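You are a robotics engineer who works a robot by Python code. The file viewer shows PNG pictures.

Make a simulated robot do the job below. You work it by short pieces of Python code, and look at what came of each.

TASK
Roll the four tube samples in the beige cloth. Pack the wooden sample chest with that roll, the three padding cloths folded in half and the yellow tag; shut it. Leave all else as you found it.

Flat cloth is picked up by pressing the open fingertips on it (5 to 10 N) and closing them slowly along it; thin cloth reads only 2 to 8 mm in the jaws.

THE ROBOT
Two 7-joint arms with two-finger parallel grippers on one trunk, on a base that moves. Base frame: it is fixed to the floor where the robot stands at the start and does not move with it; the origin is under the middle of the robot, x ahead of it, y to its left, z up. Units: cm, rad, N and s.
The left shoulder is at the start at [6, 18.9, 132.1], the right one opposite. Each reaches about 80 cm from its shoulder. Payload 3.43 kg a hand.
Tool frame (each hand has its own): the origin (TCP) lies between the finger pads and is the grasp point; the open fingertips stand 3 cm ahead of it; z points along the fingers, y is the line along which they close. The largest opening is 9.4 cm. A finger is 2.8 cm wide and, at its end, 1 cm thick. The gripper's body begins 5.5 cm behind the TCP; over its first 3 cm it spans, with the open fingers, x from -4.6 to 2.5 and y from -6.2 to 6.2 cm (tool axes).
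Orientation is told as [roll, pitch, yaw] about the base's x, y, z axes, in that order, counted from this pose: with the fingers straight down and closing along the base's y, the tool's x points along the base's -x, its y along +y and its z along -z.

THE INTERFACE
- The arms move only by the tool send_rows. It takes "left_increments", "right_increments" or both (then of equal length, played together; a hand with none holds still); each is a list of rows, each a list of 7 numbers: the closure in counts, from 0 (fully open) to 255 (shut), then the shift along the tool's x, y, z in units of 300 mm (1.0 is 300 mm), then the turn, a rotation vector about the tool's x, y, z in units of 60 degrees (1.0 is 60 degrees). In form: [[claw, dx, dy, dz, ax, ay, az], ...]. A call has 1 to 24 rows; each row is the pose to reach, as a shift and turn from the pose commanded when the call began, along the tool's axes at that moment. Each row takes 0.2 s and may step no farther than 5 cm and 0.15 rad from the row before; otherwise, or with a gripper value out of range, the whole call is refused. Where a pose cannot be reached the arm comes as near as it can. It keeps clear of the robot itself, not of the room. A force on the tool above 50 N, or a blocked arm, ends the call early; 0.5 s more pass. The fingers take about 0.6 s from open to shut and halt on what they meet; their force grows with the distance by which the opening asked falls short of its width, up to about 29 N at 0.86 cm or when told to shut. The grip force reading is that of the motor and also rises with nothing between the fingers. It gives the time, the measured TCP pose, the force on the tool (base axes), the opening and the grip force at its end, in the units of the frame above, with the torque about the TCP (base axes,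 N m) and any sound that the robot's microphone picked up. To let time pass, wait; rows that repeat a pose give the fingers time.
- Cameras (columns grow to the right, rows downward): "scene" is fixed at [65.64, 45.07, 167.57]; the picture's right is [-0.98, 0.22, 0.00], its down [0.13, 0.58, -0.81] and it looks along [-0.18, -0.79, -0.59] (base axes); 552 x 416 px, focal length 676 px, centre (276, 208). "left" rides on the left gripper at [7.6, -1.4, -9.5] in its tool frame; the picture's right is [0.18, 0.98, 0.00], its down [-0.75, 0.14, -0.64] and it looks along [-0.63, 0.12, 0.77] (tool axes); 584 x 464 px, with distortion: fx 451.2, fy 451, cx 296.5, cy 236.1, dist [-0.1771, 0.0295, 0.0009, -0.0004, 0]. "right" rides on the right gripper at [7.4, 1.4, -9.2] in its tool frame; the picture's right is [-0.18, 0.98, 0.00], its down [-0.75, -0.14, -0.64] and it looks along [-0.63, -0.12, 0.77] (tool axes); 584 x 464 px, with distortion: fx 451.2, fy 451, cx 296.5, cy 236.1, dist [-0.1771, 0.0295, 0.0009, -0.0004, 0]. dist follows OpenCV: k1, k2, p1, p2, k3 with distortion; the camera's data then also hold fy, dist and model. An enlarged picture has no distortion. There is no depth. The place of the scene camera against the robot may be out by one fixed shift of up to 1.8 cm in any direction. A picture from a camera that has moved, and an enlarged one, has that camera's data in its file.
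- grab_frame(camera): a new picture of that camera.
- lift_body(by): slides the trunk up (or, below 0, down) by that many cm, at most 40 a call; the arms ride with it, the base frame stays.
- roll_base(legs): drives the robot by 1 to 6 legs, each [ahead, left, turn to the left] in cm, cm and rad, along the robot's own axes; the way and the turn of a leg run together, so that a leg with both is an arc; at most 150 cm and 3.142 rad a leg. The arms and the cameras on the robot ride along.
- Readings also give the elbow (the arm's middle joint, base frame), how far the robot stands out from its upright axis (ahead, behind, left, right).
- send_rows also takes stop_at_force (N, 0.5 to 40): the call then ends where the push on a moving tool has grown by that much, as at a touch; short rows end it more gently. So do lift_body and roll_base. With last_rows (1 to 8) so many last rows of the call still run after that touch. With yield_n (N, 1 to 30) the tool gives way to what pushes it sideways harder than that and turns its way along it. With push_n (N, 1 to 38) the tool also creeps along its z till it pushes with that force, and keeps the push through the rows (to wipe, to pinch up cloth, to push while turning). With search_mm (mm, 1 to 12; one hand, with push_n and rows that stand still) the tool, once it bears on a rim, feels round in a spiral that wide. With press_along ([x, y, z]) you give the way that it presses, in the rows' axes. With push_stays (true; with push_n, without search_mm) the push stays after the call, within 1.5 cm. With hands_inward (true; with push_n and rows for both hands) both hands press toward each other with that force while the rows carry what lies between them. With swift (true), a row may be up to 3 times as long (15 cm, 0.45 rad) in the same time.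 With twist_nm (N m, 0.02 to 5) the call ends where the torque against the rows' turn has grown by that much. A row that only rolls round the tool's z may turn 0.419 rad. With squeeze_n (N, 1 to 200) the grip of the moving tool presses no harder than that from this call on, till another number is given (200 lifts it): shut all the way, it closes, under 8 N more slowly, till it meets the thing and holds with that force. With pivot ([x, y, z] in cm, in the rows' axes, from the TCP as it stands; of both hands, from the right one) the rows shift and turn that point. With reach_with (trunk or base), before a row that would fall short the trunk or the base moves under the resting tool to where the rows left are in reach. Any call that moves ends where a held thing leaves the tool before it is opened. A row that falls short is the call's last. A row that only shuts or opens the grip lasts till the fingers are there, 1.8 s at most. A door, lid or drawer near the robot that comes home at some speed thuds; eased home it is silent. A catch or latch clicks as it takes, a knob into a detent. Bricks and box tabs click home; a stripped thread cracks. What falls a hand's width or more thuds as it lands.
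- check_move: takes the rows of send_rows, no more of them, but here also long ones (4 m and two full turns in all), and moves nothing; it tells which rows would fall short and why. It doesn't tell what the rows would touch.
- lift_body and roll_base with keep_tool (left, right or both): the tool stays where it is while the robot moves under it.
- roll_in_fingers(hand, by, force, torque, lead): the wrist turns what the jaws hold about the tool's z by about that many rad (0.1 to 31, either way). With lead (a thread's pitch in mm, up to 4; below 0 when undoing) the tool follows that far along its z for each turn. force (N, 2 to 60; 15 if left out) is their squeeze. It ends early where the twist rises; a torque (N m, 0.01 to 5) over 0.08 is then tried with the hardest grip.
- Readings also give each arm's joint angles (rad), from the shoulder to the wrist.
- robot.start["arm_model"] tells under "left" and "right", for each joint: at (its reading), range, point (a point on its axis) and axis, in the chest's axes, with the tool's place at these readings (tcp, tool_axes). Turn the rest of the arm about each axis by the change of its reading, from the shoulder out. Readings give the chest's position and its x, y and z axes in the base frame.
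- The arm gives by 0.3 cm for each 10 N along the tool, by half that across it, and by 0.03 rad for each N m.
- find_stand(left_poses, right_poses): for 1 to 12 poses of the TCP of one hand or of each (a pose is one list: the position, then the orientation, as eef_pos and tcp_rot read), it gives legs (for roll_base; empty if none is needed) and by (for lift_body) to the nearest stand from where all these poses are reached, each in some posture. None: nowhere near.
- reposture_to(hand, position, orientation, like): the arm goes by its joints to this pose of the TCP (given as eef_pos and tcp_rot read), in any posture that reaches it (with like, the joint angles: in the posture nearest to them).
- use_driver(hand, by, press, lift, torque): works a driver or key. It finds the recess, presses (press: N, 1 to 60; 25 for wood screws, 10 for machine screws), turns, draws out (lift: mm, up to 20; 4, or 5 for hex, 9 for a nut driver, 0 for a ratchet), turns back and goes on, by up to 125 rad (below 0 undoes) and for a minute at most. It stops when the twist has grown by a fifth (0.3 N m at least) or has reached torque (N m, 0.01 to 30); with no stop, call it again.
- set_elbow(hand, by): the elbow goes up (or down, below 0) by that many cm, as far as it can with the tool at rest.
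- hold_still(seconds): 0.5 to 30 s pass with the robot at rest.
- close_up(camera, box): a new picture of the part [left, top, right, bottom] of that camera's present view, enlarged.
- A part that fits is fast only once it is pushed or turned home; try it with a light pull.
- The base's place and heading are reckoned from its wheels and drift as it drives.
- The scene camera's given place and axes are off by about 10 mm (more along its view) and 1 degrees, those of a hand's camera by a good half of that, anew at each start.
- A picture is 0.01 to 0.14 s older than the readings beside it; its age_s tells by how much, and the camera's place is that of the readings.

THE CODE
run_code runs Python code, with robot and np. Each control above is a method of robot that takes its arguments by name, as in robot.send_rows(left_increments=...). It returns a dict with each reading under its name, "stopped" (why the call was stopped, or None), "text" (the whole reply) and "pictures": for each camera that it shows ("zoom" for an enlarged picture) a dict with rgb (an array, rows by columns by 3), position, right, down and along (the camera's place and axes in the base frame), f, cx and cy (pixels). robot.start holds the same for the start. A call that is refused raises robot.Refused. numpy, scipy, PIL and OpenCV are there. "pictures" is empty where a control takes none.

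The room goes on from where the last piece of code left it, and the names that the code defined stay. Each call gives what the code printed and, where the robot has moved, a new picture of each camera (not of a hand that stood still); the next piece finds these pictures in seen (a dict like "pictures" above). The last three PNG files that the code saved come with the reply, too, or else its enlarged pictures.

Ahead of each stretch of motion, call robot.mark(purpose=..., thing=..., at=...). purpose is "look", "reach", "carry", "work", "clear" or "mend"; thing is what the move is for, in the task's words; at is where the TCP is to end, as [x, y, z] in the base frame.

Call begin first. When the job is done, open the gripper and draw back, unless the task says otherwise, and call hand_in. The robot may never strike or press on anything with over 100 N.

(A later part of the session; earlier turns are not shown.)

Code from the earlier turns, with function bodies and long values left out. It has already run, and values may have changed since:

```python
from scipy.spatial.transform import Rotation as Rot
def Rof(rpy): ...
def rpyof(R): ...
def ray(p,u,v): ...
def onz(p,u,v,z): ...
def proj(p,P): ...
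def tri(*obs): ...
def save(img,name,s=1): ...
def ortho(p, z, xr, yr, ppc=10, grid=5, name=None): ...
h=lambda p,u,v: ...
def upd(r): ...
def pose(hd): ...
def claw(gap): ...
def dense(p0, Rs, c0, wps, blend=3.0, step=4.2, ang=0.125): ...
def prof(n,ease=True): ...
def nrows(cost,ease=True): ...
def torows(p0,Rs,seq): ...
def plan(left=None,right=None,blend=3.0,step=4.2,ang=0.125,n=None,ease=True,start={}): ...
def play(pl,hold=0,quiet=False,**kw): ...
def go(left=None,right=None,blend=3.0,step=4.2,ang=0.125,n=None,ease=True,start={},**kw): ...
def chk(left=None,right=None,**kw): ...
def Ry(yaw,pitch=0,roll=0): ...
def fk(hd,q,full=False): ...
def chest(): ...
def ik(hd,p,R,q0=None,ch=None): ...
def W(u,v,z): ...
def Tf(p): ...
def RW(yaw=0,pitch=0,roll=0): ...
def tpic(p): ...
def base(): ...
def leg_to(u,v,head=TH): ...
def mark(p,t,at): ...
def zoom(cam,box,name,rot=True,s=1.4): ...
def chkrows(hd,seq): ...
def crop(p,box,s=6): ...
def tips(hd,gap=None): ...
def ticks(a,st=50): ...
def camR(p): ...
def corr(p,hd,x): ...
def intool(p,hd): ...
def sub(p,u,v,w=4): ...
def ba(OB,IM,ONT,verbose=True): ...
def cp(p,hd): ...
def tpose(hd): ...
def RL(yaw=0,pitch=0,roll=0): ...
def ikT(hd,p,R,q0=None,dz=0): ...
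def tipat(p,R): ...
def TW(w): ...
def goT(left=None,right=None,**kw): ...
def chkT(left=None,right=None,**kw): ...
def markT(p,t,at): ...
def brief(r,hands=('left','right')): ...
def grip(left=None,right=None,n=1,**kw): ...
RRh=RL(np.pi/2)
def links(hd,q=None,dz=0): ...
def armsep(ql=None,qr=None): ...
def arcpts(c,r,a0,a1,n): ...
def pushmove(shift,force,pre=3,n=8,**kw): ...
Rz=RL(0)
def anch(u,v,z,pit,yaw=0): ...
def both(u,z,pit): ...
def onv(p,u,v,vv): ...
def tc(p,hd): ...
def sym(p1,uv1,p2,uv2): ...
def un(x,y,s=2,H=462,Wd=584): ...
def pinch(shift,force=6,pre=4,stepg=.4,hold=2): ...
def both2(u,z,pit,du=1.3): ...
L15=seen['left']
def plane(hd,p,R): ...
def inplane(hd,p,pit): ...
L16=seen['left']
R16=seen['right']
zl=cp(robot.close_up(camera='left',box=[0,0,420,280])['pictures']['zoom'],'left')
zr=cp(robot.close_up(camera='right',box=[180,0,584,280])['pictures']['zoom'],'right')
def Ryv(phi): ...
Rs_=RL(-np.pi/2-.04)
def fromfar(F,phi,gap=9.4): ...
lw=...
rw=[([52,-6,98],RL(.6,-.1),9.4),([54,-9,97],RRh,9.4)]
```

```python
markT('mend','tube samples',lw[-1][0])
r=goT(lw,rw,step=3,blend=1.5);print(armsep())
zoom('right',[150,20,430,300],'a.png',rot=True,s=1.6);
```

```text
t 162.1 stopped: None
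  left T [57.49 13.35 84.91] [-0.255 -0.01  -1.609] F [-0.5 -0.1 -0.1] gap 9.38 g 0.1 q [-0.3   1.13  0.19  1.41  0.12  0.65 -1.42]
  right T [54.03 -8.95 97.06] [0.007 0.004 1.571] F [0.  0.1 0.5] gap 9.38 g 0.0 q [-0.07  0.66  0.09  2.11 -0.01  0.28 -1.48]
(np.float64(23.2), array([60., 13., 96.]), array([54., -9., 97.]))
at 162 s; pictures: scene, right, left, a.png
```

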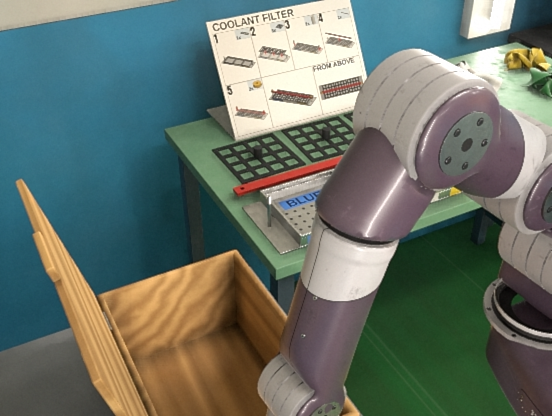

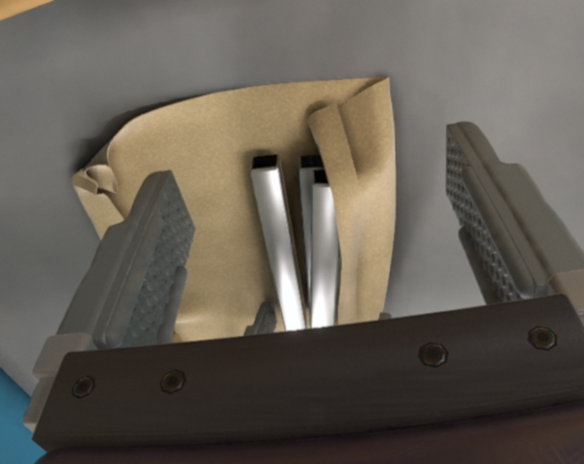

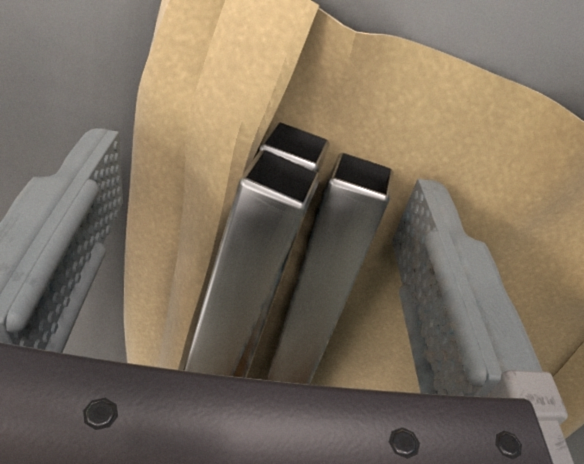

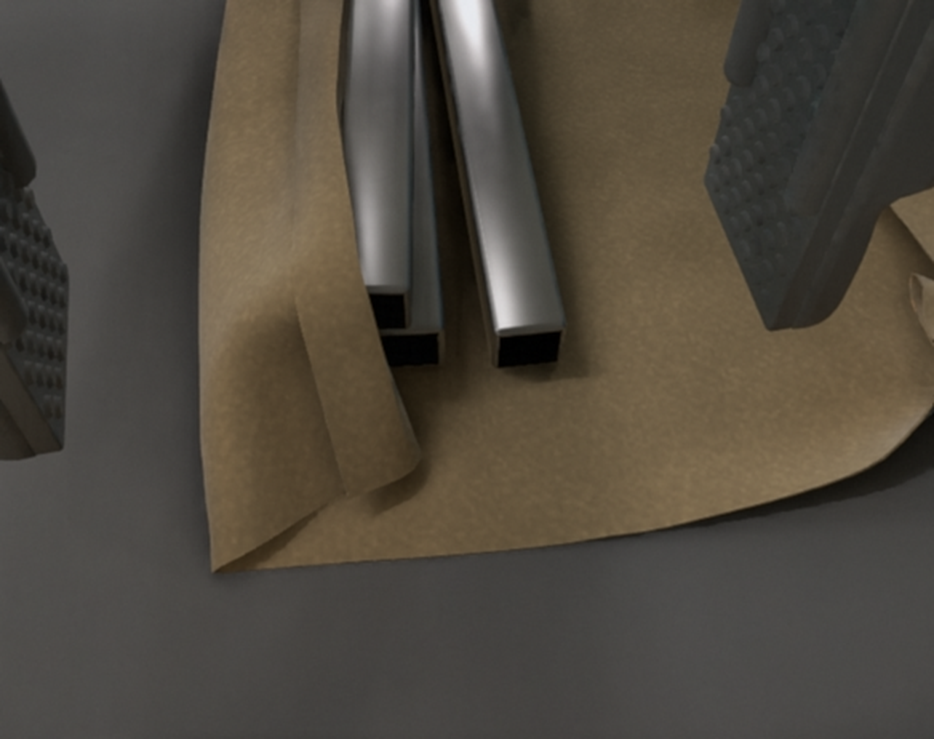

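```python
L17=seen['left'];R17=seen['right'];cl=cp(L17,'left');cr=cp(R17,'right')
for n,u,v,z in [('far n',332,181,82.25),('far f',388,196,82.25),('mid n',261,148,82.25),('mid f',318,166,82.25),('D n',242,181,84.25),('D f',305,206,84.25),('bend',124,250,81.5),('bend',135,110,81.5),('bend',128,360,81.5)]: print('L',n,onz(cl,u,v,z).round(1))
for n,u,v,z in [('far f',252,169,82.0),('far n',279,166,82.0),('mid f',299,168,82.0),('D f',313,184,84.0),('box',370,196,82.1),('box',370,196,84.1),('bend',395,160,81),('bend',386,300,81)]: print('R',n,onz(cr,u,v,z).round(1))
zoom('right',[270,100,420,250],'a.png',rot=True,s=1.6);zoom('left',[100,0,400,300],'b.png',rot=True,s=1.6);
```

```text
L far n [59.  14.6 82.2]
L far f [60.7 14.6 82.2]
L mid n [56.7 15.1 82.2]
L mid f [58.5 15.  82.2]
L D n [56.8 15.1 84.2]
L D f [58.6 14.9 84.2]
L bend [50.9  8.2 81.5]
L bend [52.  14.9 81.5]
L bend [50.  -0.7 81.5]
R far f [58.4 -2.6 82. ]
R far n [56.6 -2.5 82. ]
R mid f [55.4 -2.1 82. ]
R D f [54.5 -2.  84. ]
R box [51.   1.  82.1]
R box [51.1 -0.5 84.1]
R bend [48.9 -0.9 81. ]
R bend [50.3 13.3 81. ]
at 162 s; pictures: a.png, b.png
```

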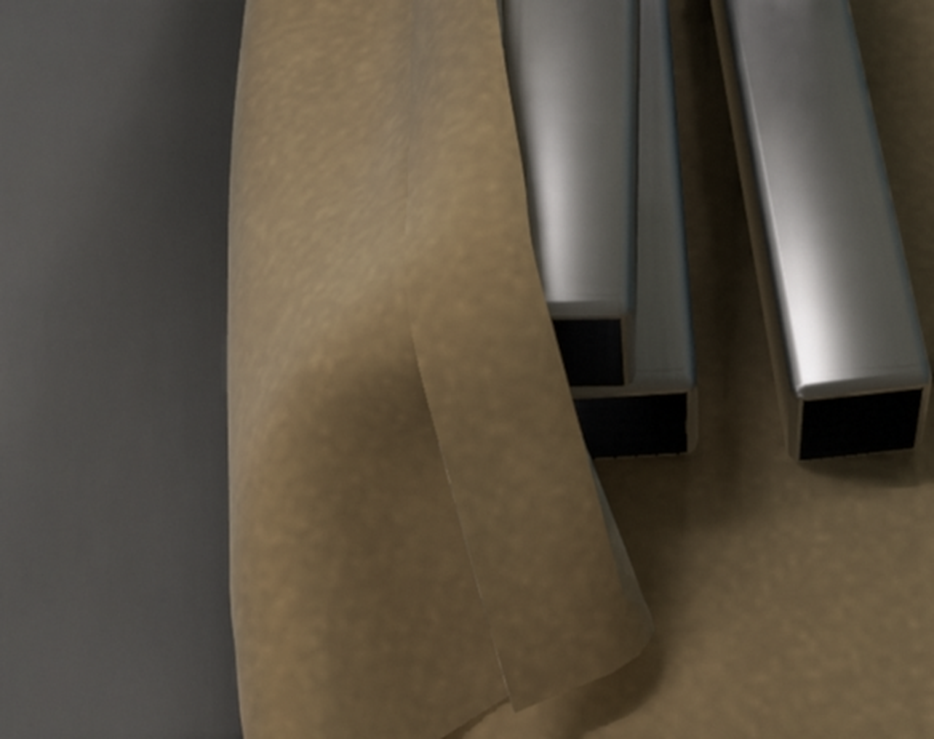

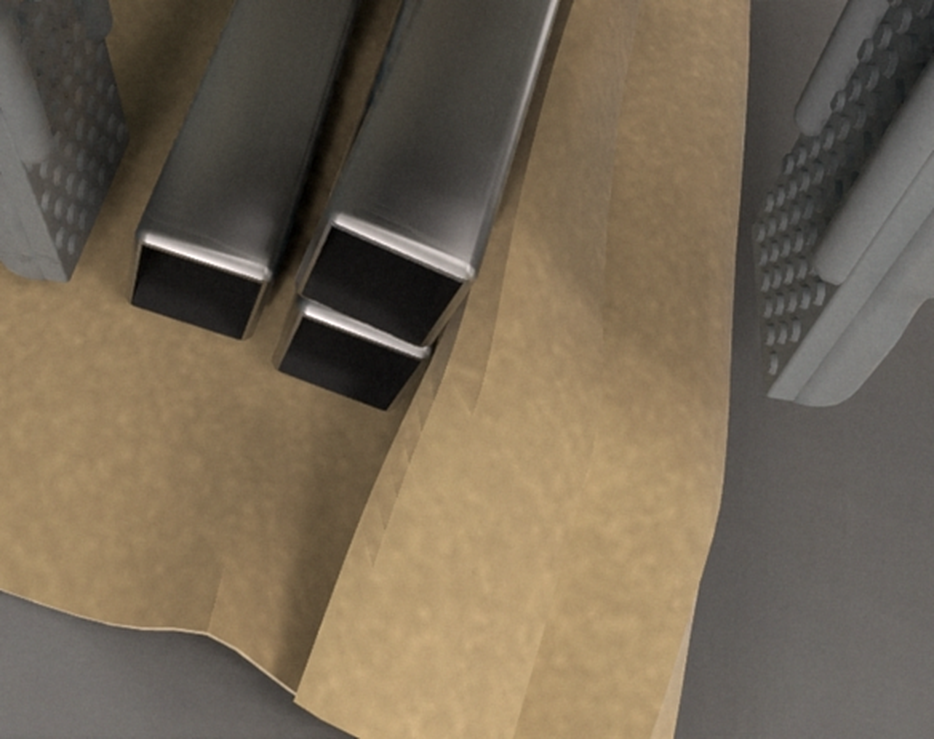

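```python
lw=[fromfar([59.7,13.2,80.9],.25),fromfar([59.7,13.2,80.85],0)]
markT('mend','tube samples',lw[-1][0])
r=goT(lw,None,step=1,ang=.08,blend=.3)
p,R=tpose('left')
r=goT([(p+[.2,0,0],Rs_,6.6)],None,n=7,ease=False)
zoom('right',[230,80,430,280],'a.png',rot=True,s=1.4);
```

```text
t 163.6 stopped: None
  left T [55.06 13.4  83.91] [ 0.001 -0.005 -1.61 ] F [0.1 0.3 0.1] gap 9.38 g 1.0 q [-0.36  0.97  0.35  1.66  0.02  0.16 -1.28]
t 165.8 stopped: None
  left T [55.21 13.37 83.86] [ 0.004  0.004 -1.611] F [-0.6  0.4  0.6] gap 6.66 g 0.2 q [-0.36  0.97  0.34  1.66 -0.03  0.16 -1.23]
at 166 s; pictures: scene, left, a.png
```

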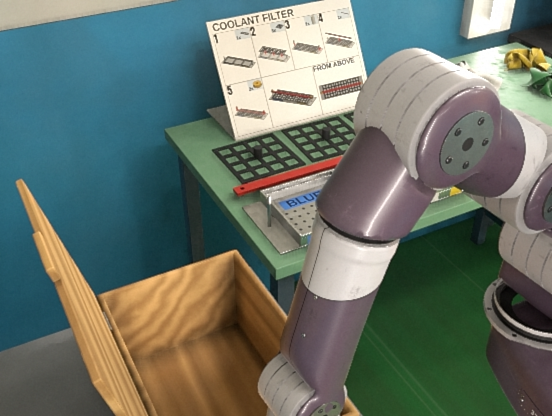

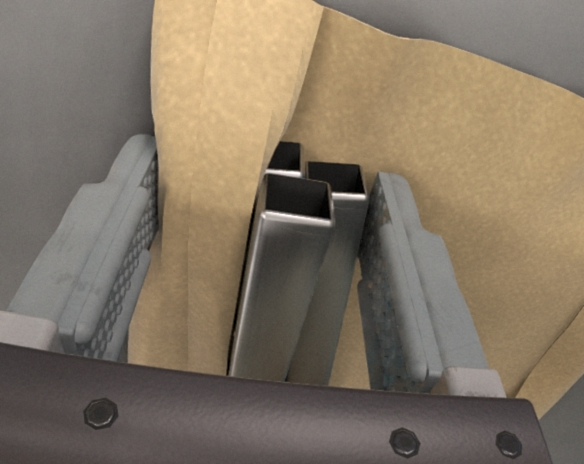

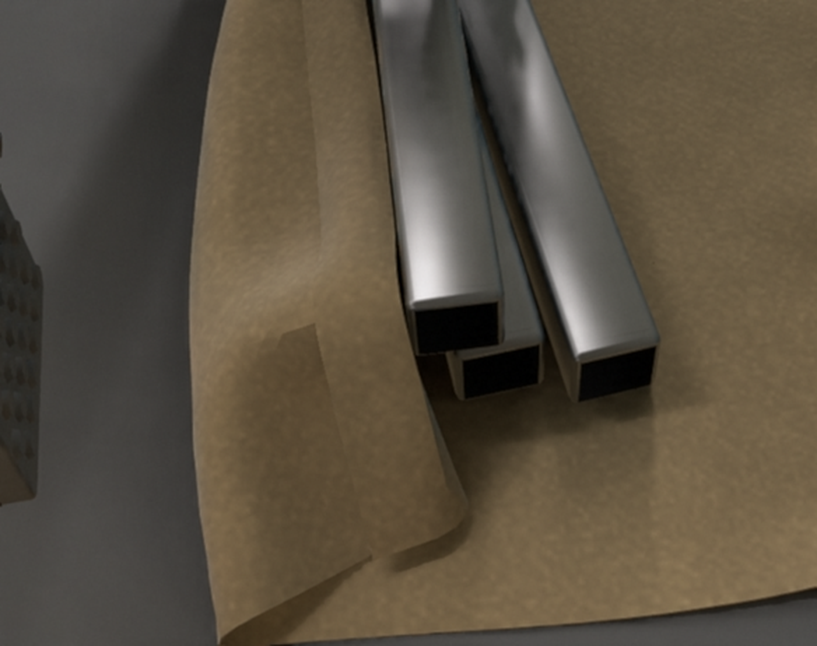

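```python
r=goT([(None,None,5.2)],None,n=4,ease=False)
zoom('right',[230,80,430,280],'a.png',rot=True,s=1.4);
```

```text
t 176.7 stopped: None
  left T [55.3  13.38 83.88] [ 0.     0.002 -1.612] F [ 0.6 -0.1 -0.2] gap 6.12 g 28.4 q [-0.36  0.98  0.34  1.65 -0.02  0.17 -1.24]
at 177 s; pictures: scene, left, a.png
```

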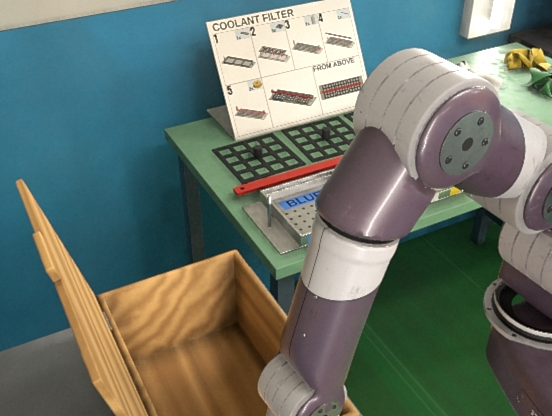

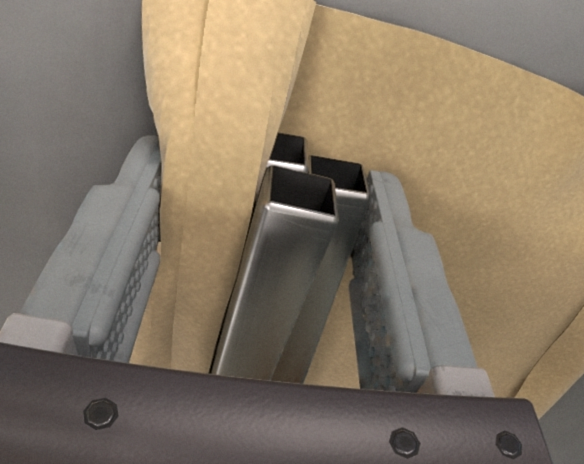

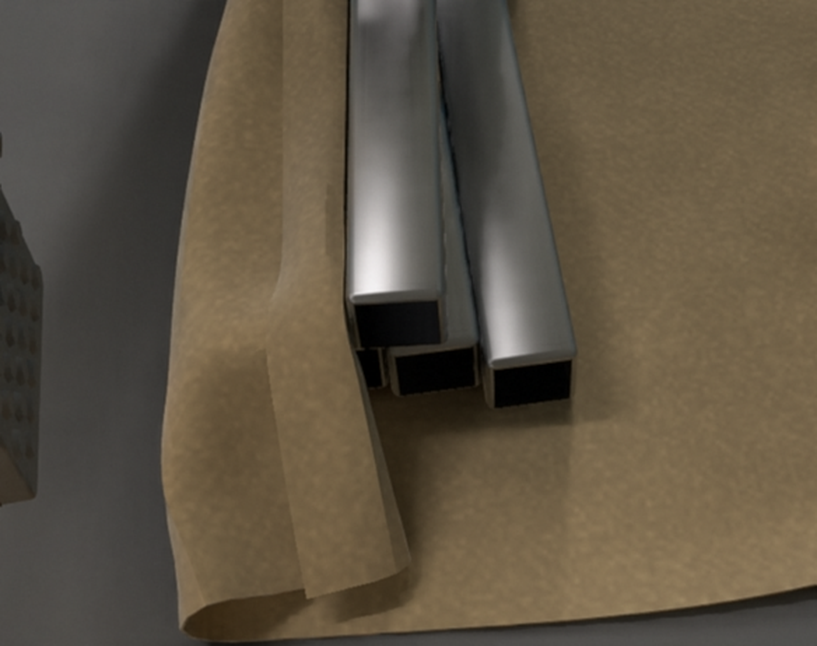

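```python
r=grip(7.8)
p,R=tpose('left')
pl_=np.array([68.5,14.0,89.5]);pr_=np.array([67.5,-3.8,88.5])
lw=[(p+[0,0,7],R,7.8),([62,14.5,93],RL(-.7),5),(pl_,Rz,3.6)]
rw=[([60,-6,95],RL(.8),6),(pr_,Rz,3.6)]
chkT(lw,rw,ang=.14)
markT('reach','beige cloth',pl_)
r=goT(lw,rw,ang=.14,blend=2);print(armsep())
```

```text
t 179.2 stopped: None
  left T [55.28 13.4  83.9 ] [ 0.     0.003 -1.61 ] F [-0.1  0.   0.5] gap 7.82 g 0.0 q [-0.36  0.98  0.34  1.65 -0.02  0.17 -1.25]
15 every row is in reach
t 182.9 stopped: None
  left T [68.39 13.94 89.48] [ 0.003 -0.004 -0.001] F [-0.1  0.1  0.2] gap 3.6 g 0.1 q [-0.26  1.13  0.13  1.23 -0.01  0.65  0.26]
  right T [67.44 -3.68 88.56] [ 0.    -0.007  0.004] F [-0.3  0.1  0.6] gap 3.57 g 0.1 q [-0.16  1.16 -0.    1.44 -0.    0.54  0.17]
(np.float64(17.6), array([ 68.,  14., 110.]), array([ 67.,  -4., 109.]))
at 183 s; pictures: scene, right, left
```

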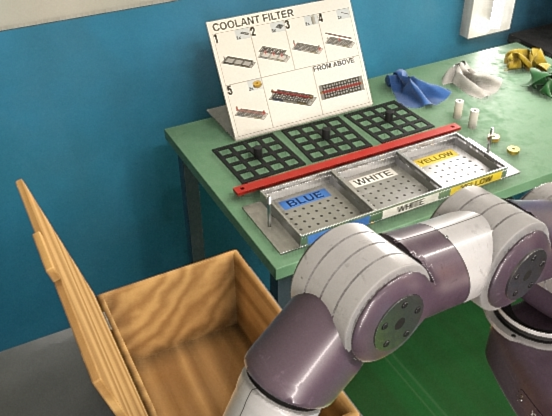

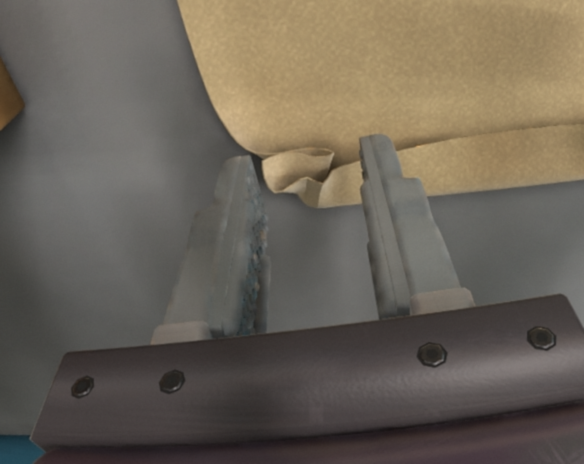

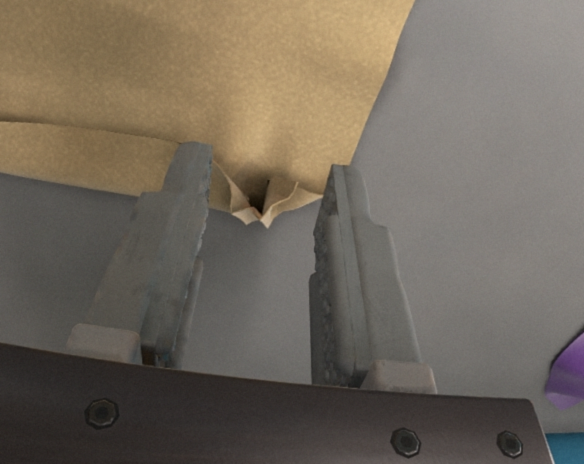

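```python
L18=seen['left'];R18=seen['right']
zl8=zoom('left',[195,140,335,250],'a.png',rot=True,s=1.6);zr8=zoom('right',[240,120,380,230],'b.png',rot=True,s=1.6)
save(np.vstack([np.hstack([crop(L16,(290,220,380,280),6),crop(R16,(215,205,305,265),6)]),np.hstack([crop(L15,(210,55,300,115),6),crop(R17,(60,150,150,210),6)])]),'c.png')
```

```text
at 183 s; pictures: a.png, b.png, c.png
```

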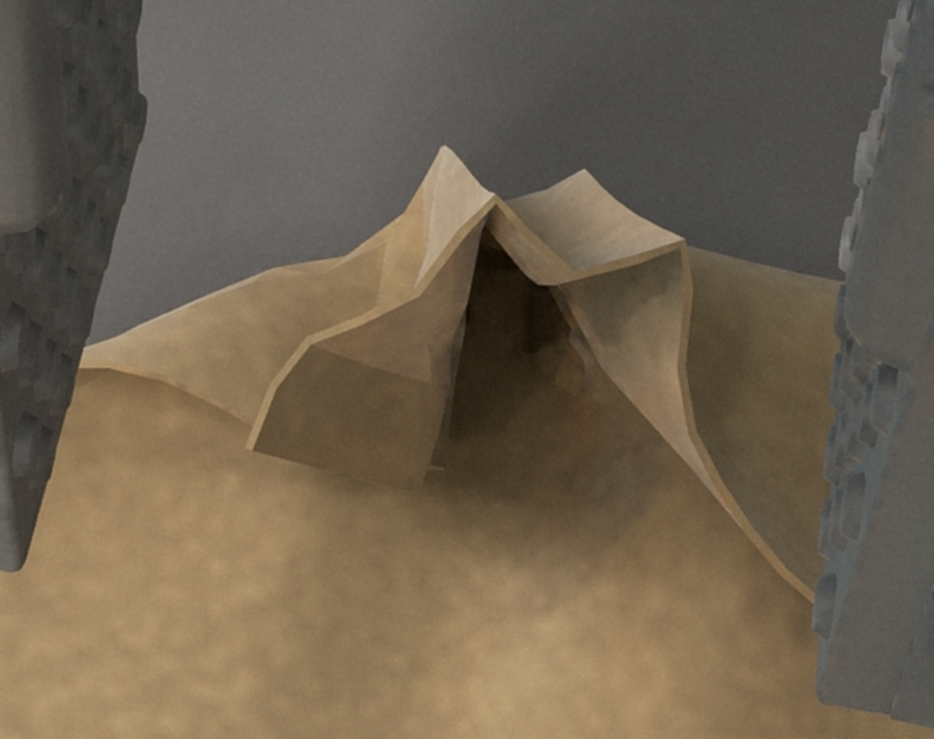

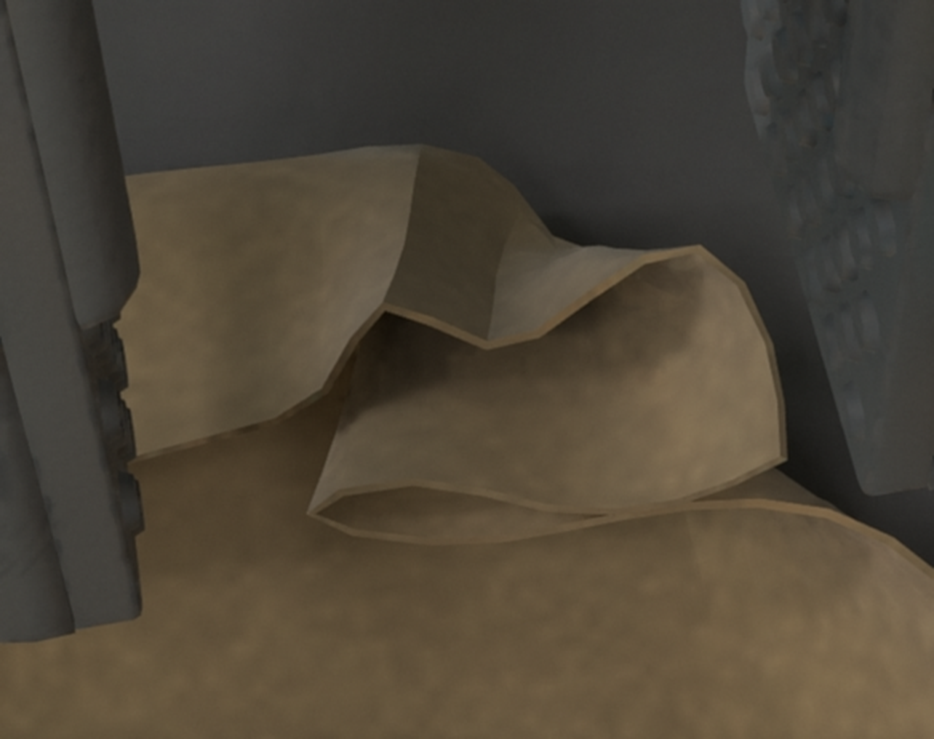

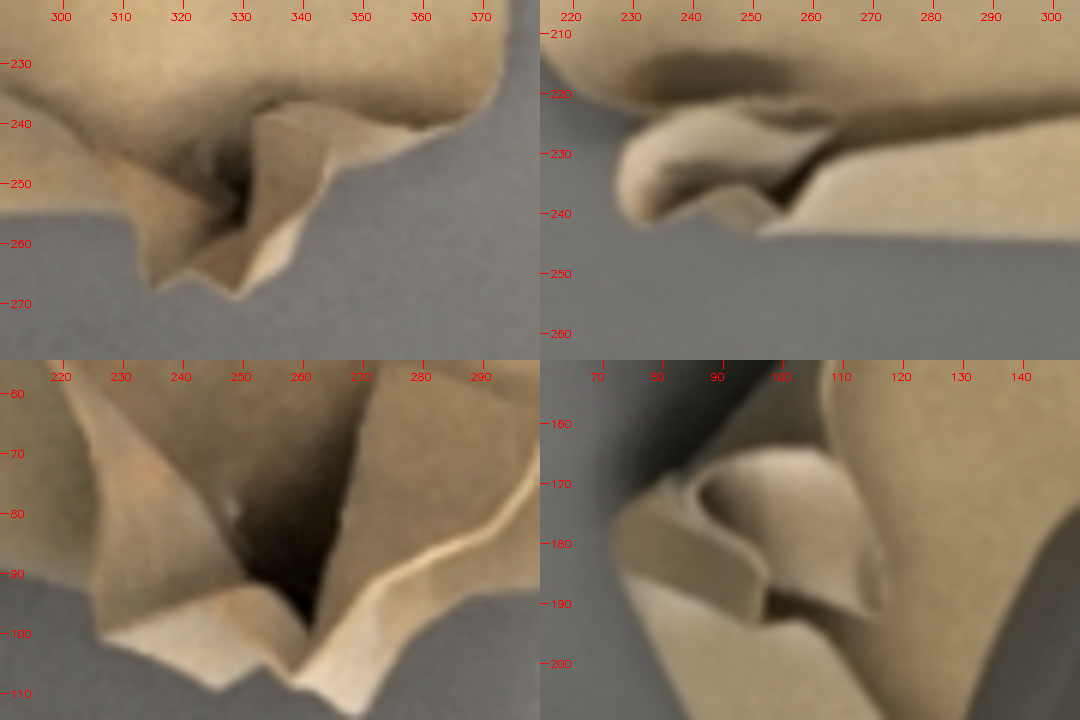

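```python
a=cp(zl8,'left');b_=cp(zr8,'right');l6=cp(L16,'left');r6=cp(R16,'right');r7=cp(R17,'right')
print('L apex',tri((a,*un(497,197,1.6)),(l6,329,268.5)));print('L peak2',tri((a,*un(685,243,1.6)),(l6,314.5,267.5)));print('L corner',tri((a,*un(250,448,1.6)),(l6,344.5,247)))
print('R apex',tri((b_,*un(385,305,1.6)),(r6,256,241),(r7,96,193)));print('R loop',tri((b_,*un(697,246,1.6)),(r6,231.5,242),(r7,85,172)));print('R corner',tri((b_,*un(308,515,1.6)),(r6,264,225),(r7,115,192)));print('R back',tri((b_,*un(420,147,1.6)),(r7,73,185)))
```

```text
L apex (array([71.979, 14.025, 83.474]), [0.16, 0.16])
L peak2 (array([72.033, 12.806, 83.235]), [0.14, 0.14])
L corner (array([70.419, 15.403, 82.534]), [0.12, 0.12])
R apex (array([69.36 , -3.399, 82.89 ]), [0.17, 0.03, 0.16])
R loop (array([69.106, -5.361, 83.289]), [0.23, 0.06, 0.18])
R corner (array([68.478, -2.738, 81.969]), [0.16, 0.11, 0.13])
R back (array([71.31 , -3.867, 81.977]), [0.13, 0.13])
at 183 s; pictures: none, as the robot has not moved
```

```python
gl=np.array([71.5,14.0,84.9]);gr=np.array([69.5,-4.1,84.3])
markT('reach','beige cloth',gl)
r=goT([(gl+[0,0,3],Rz,4),(gl,Rz,4)],[(gr+[0,0,3],Rz,4),(gr,Rz,4)],step=2,blend=1)
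r=grip(0,0)
markT('work','beige cloth',[68,14,93])
r=goT([([70.8,14,88],Rz,0),([68,14,93],Rz,0)],[([69,-4.1,87.6],Rz,0),([66.6,-4.1,92.7],Rz,0)],step=1.8,blend=1.5)
```

```text
t 184.4 stopped: None
  left T [71.58 13.98 84.95] [-0.004  0.002 -0.003] F [0.1 0.1 0.3] gap 3.91 g 0.0 q [-0.24  1.37  0.05  0.96  0.    0.75  0.22]
  right T [69.59 -4.07 84.34] [0.002 0.    0.004] F [-0.2 -0.   0.2] gap 3.98 g 0.0 q [-0.14  1.34 -0.03  1.24  0.    0.59  0.14]
t 185.2 stopped: None
  left T [71.56 13.87 84.96] [-0.007  0.002 -0.003] F [-0.5 -3.2  0.2] gap 0.24 g 29.6 q [-0.24  1.37  0.05  0.96  0.01  0.75  0.22]
  right T [69.63 -3.98 84.32] [0.006 0.    0.004] F [0.  3.1 0.3] gap 0.2 g 28.9 q [-0.14  1.34 -0.03  1.24  0.01  0.59  0.14]
t 187.0 stopped: None
  left T [68.01 13.94 92.96] [-0.005 -0.002 -0.004] F [-0.3 -5.2  0.1] gap 0.24 g 28.9 q [-0.26  1.02  0.14  1.29  0.01  0.68  0.24]
  right T [66.63 -4.1  92.69] [ 0.003  0.004 -0.003] F [-0.1  5.4  0.2] gap 0.2 g 28.7 q [-0.15  1.03  0.01  1.52  0.01  0.58  0.16]
at 187 s; pictures: scene, right, left
```

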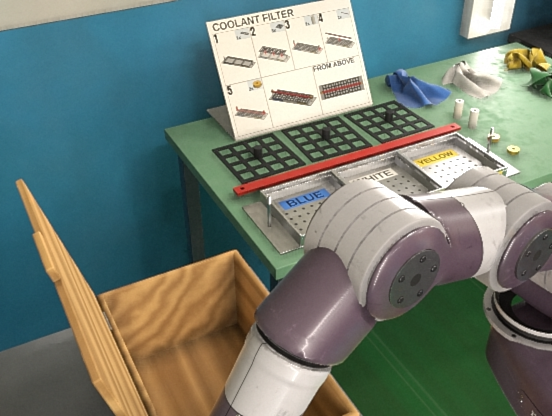

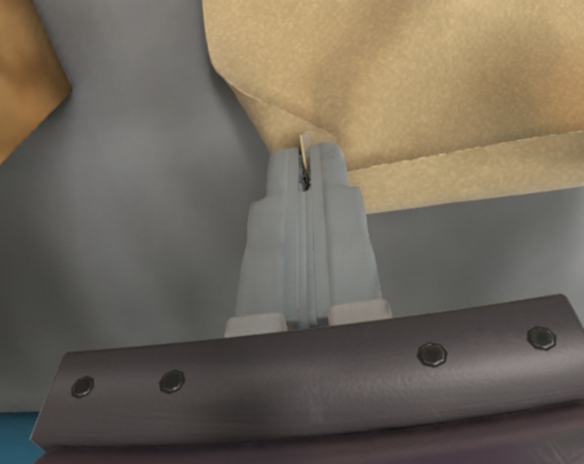

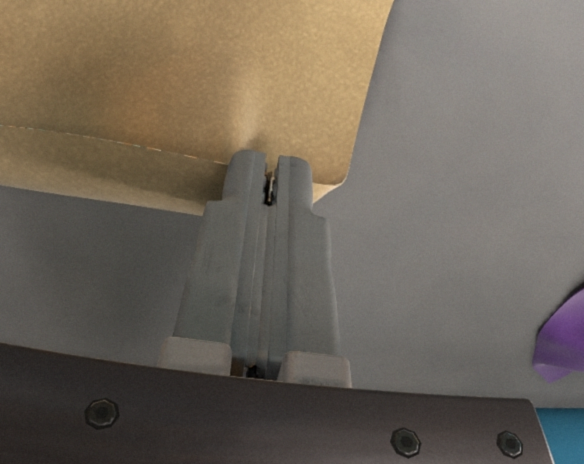

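```python
path=arcpts((58.3,82.3),13.0,np.radians(58),np.radians(115),4)+arcpts((57.2,84.3),10.6,np.radians(135),np.radians(172),3)
print(np.round(path,1))
lw=[([u-.5,13.7,z+3],Rz,0) for u,z in path];rw=[([u-2.0,-3.75,z+2.7],Rz,0) for u,z in path]
chkT(lw,rw,step=2,blend=1)
markT('work','beige cloth',lw[-1][0])
r=goT(lw,rw,step=2.0,blend=1);print(armsep())
```

```text
[[65.2 93.3]
 [61.2 95. ]
 [56.9 95.2]
 [52.8 94.1]
 [49.7 91.8]
 [47.7 89. ]
 [46.7 85.8]]
16 every row is in reach
t 190.7 stopped: None
  left T [46.03 13.78 88.82] [0.003 0.003 0.004] F [ 0.  -2.3  0.4] gap 0.24 g 28.9 q [-0.45  0.6   0.62  1.9  -0.15  0.02  0.6 ]
  right T [44.58 -3.8  88.38] [-0.005 -0.003 -0.003] F [-0.1  2.4  0.5] gap 0.2 g 29.3 q [-0.31  0.33  1.04  1.75 -0.34  0.02  0.65]
(np.float64(17.4), array([ 46.,  14., 109.]), array([ 44.,  -4., 109.]))
at 191 s; pictures: scene, right, left
```

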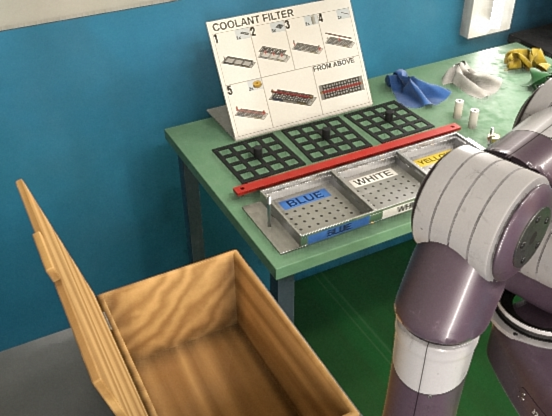

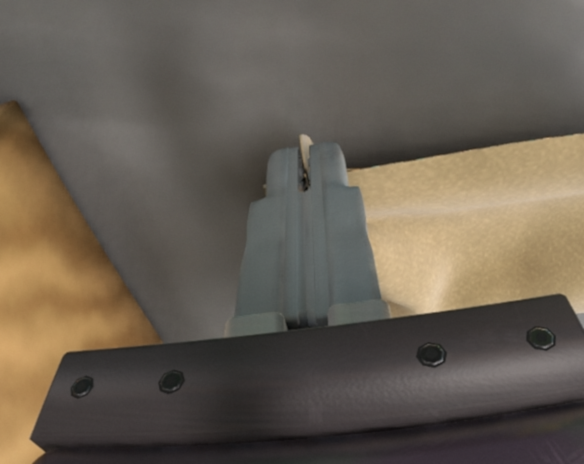

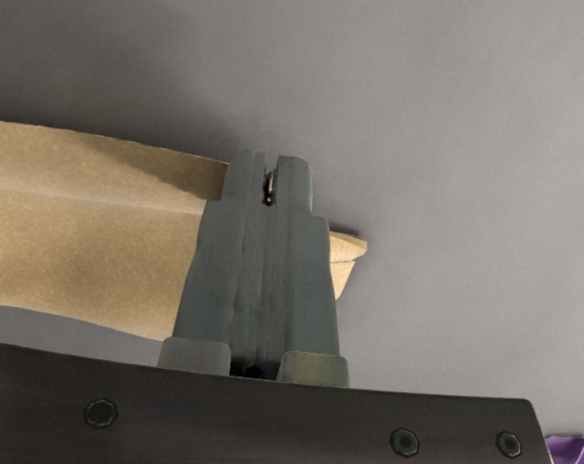

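```python
p,_=tpose('left');q,_=tpose('right')
r=goT([(p+[-1.6,-.1,-2.2],Rz,0)],[(q+[-1.6,.1,-2.2],Rz,0)],step=.5,ease=False,stop_at_force=1.0);print(armsep())
```

```text
t 192.8 stopped: None
  left T [44.59 13.65 86.62] [0.007 0.002 0.004] F [-0.2 -0.9  0.2] gap 0.24 g 28.9 q [-0.48  0.49  0.92  1.7  -0.23  0.02  0.71]
  right T [43.04 -3.76 86.25] [-0.007  0.     0.006] F [-0.   0.6  0.4] gap 0.2 g 28.5 q [-0.33  0.26  1.26  1.6  -0.36  0.02  0.69]
(np.float64(17.2), array([ 45.,  14., 107.]), array([ 43.,  -4., 107.]))
at 193 s; pictures: scene, right, left
```

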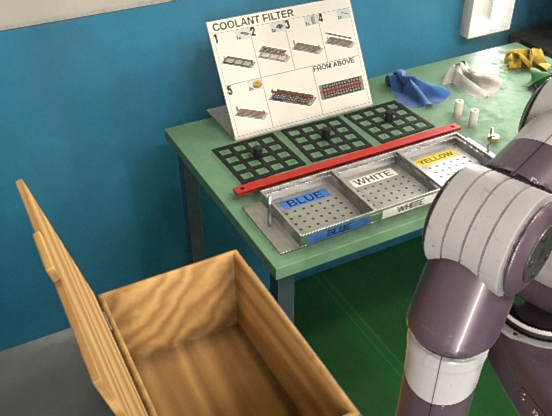

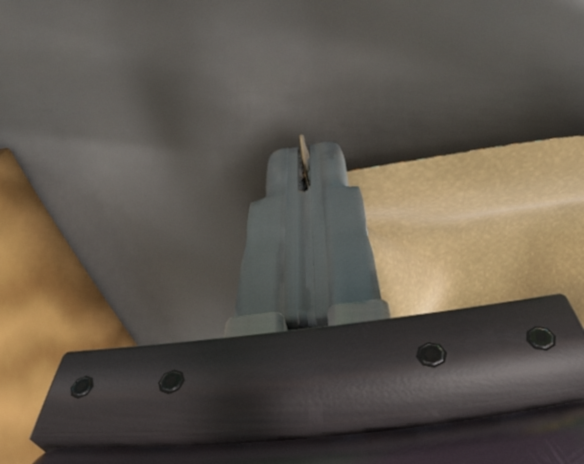

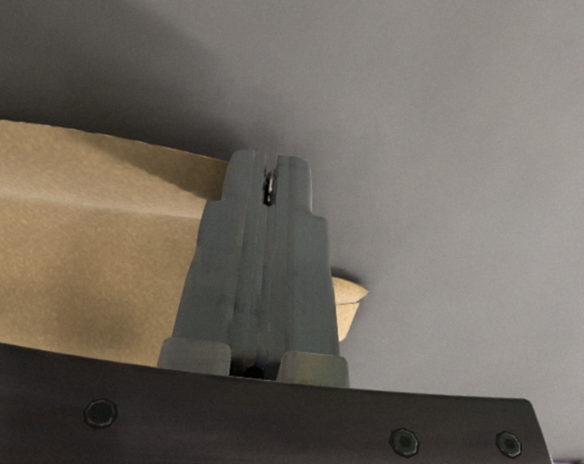

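```python
markT('clear','beige cloth',[47,38,90])
r=grip(3.5,3.5)
p,_=tpose('left');q,_=tpose('right')
lw=[(p+[0,0,6],Rz,4),([47,26,96],RL(-.6,-.1),7),([52,38,90],RL(-np.pi/2,-.45),9.4)]
rw=[(q+[0,0,6],Rz,4),([48,-1,96],RL(.6,0),8),([53.5,2,96],RRh,9.4)]
chkT(lw,rw,ang=.13)
markT('reach','roll',[53.5,2,96])
r=goT(lw,rw,ang=.13);print(armsep())
zoom('left',[150,205,400,375],'a.png',rot=True,s=1.7);
```

```text
t 193.6 stopped: None
  left T [44.56 13.7  86.64] [ 0.003 -0.004  0.004] F [-0.3 -0.3  0.4] gap 3.43 g 0.0 q [-0.48  0.47  0.96  1.69 -0.24  0.02  0.71]
  right T [43.14 -3.71 86.29] [-0.007  0.     0.006] F [-0.2 -0.1  0.3] gap 3.54 g 0.1 q [-0.33  0.27  1.25  1.61 -0.36  0.02  0.69]
16 every row is in reach
t 198.7 stopped: None
  left T [52.12 37.96 90.06] [-0.005 -0.449 -1.572] F [-0.4 -0.1  0.1] gap 9.38 g 0.0 q [ 0.56  1.11 -0.11  1.95 -2.42 -0.58  0.32]
  right T [53.54  1.91 96.01] [ 0.003 -0.003  1.566] F [-0.2 -0.1  0.2] gap 9.18 g 0.1 q [-0.37  0.73  0.11  2.01  0.02  0.29 -1.2 ]
(np.float64(36.5), array([52., 38., 90.]), array([53.,  2., 96.]))
at 199 s; pictures: scene, right, left, a.png
```

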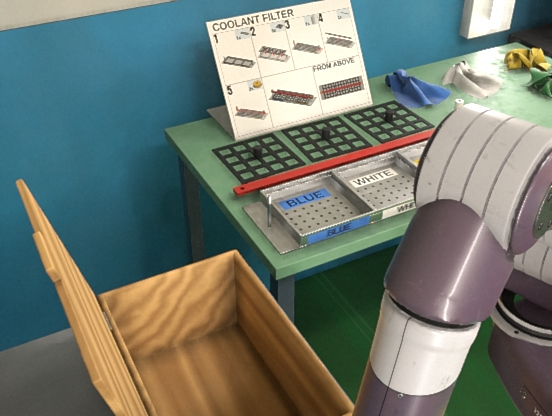

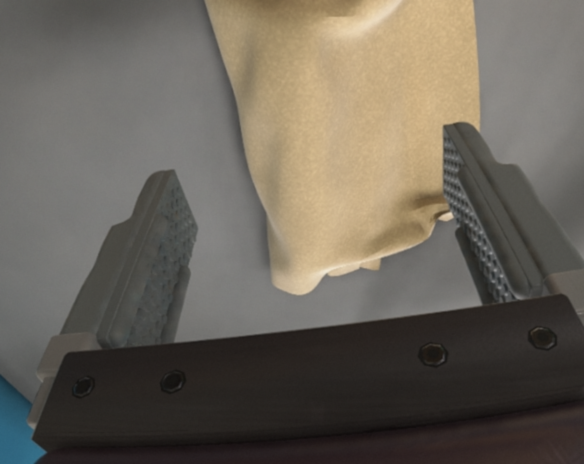

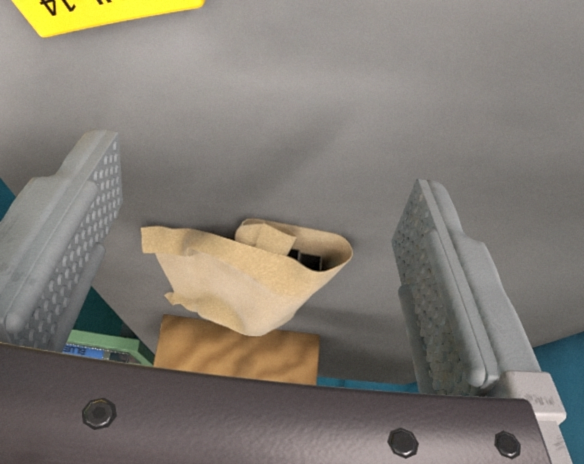

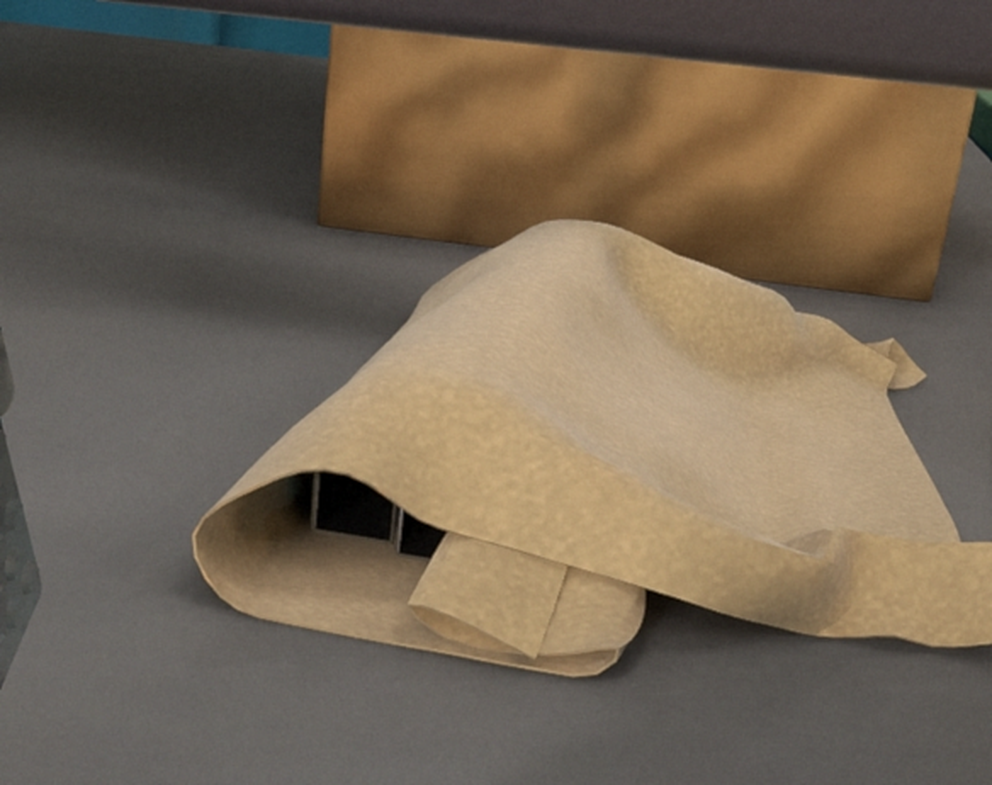

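```python
L19=seen['left'];R19=seen['right'];cr=cp(R19,'right');cl=cp(L19,'left')
print([onz(cr,u,v,82).round(2) for u,v in [(207,5),(225,60),(239,115),(248,170),(265,215)]],'tail',[onz(cr,u,v,80.1).round(1) for u,v in [(473,5),(480,110)]])
print('left view: far tube',onz(cl,322,256,80.25).round(1),onz(cl,300,251,80.25).round(1))
ortho(cr,82,(38,64),(-5,25),20,2.5,'b.png');
```

```text
[array([57.67, -2.42, 82.  ]), array([57.55,  0.65, 82.  ]), array([57.66,  4.02, 82.  ]), array([58.09,  7.82, 82.  ]), array([57.87, 11.56, 82.  ])] tail [array([43.4,  0.4, 80.1]), array([42.8,  7.2, 80.1])]
left view: far tube [58.4 15.2 80.2] [56.5 15.5 80.2]
at 199 s; pictures: b.png
```

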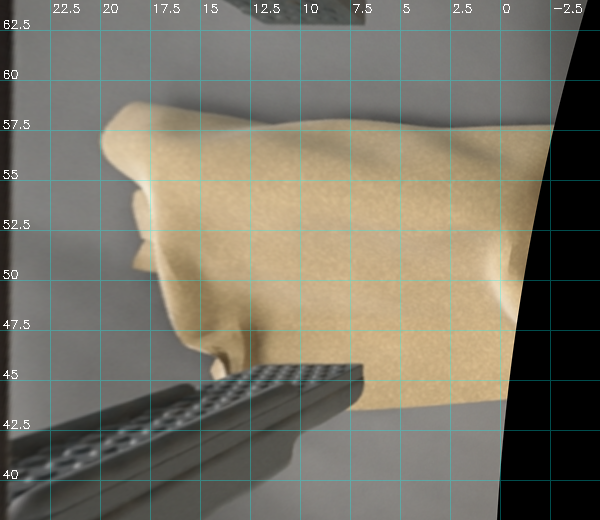

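```python
Rg=RL(np.pi/2-.04);gR=np.array([53.6,6.2,83.45])
markT('reach','roll',gR)
r=goT(None,[(gR+[0,0,6],Rg,9.4),(gR,Rg,9.4)],step=2.2,blend=1.5)
r=goT(None,[(gR+[.5,0,0],Rg,6.7)],n=6,ease=False)
zoom('left',[150,205,400,375],'a.png',rot=True,s=1.5);
```

```text
t 200.9 stopped: None
  right T [53.55  6.26 83.39] [-0.002 -0.002  1.531] F [-0.2 -0.5  0.4] gap 9.18 g 0.1 q [-0.48  1.09  0.18  1.72  0.01  0.14 -1.05]
t 202.8 stopped: None
  right T [54.09  6.21 83.48] [0.002 0.002 1.533] F [-0.6 -0.2  1.4] gap 6.73 g 0.9 q [-0.47  1.1   0.17  1.71 -0.    0.16 -1.05]
at 203 s; pictures: scene, right, a.png
```

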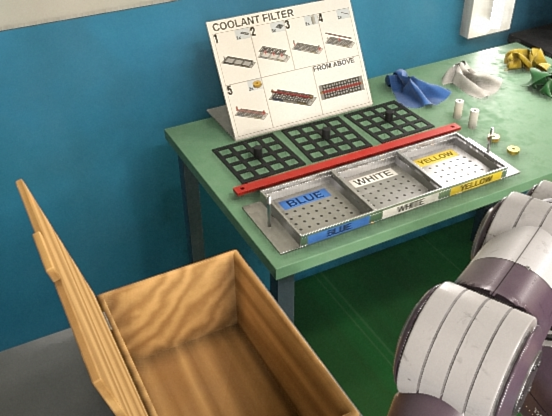

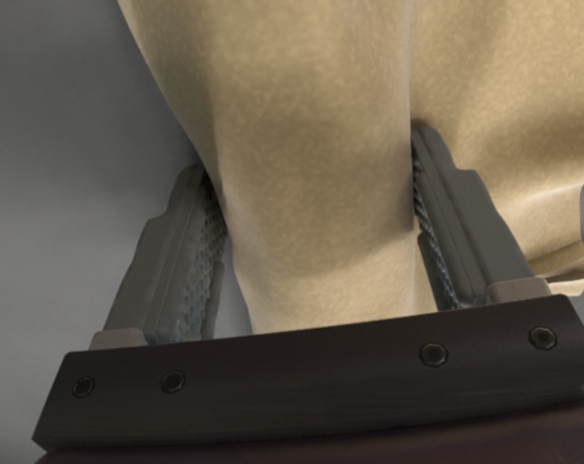

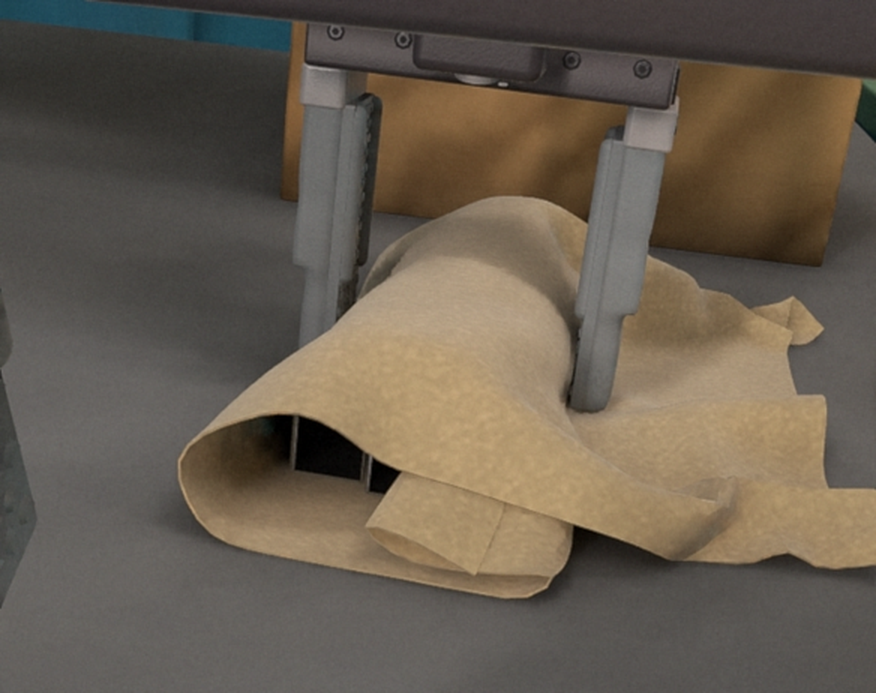

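```python
r=grip(None,0)
p,R=tpose('right')
markT('work','roll',p+[0,0,1.5])
r=goT(None,[(p+[0,0,1.5],Rg,0)],n=3)
za=zoom('left',[150,205,400,375],'a.png',rot=True,s=1.5)
r=upd(robot.hold_still(seconds=1.5));brief(r,['right'])
zb=zoom('left',[150,205,400,375],'b.png',rot=True,s=1.5)
```

```text
t 203.7 stopped: None
  right T [54.18  6.21 83.54] [0.003 0.003 1.533] F [-1.1 -0.5  2.6] gap 6.29 g 29.0 q [-0.47  1.1   0.17  1.7  -0.01  0.17 -1.04]
t 204.7 stopped: None
  right T [54.24  6.18 85.05] [ 0.    -0.003  1.531] F [-0.3 -0.1 -5.7] gap 6.29 g 28.8 q [-0.47  1.05  0.17  1.74  0.02  0.17 -1.07]
t 206.3 stopped: None
  right T [54.22  6.18 85.01] [ 0.    -0.003  1.533] F [-0.2 -0.1 -5.8] gap 6.29 g 28.6 q [-0.47  1.05  0.17  1.74  0.02  0.17 -1.07]
at 206 s; pictures: scene, right, a.png, b.png
```

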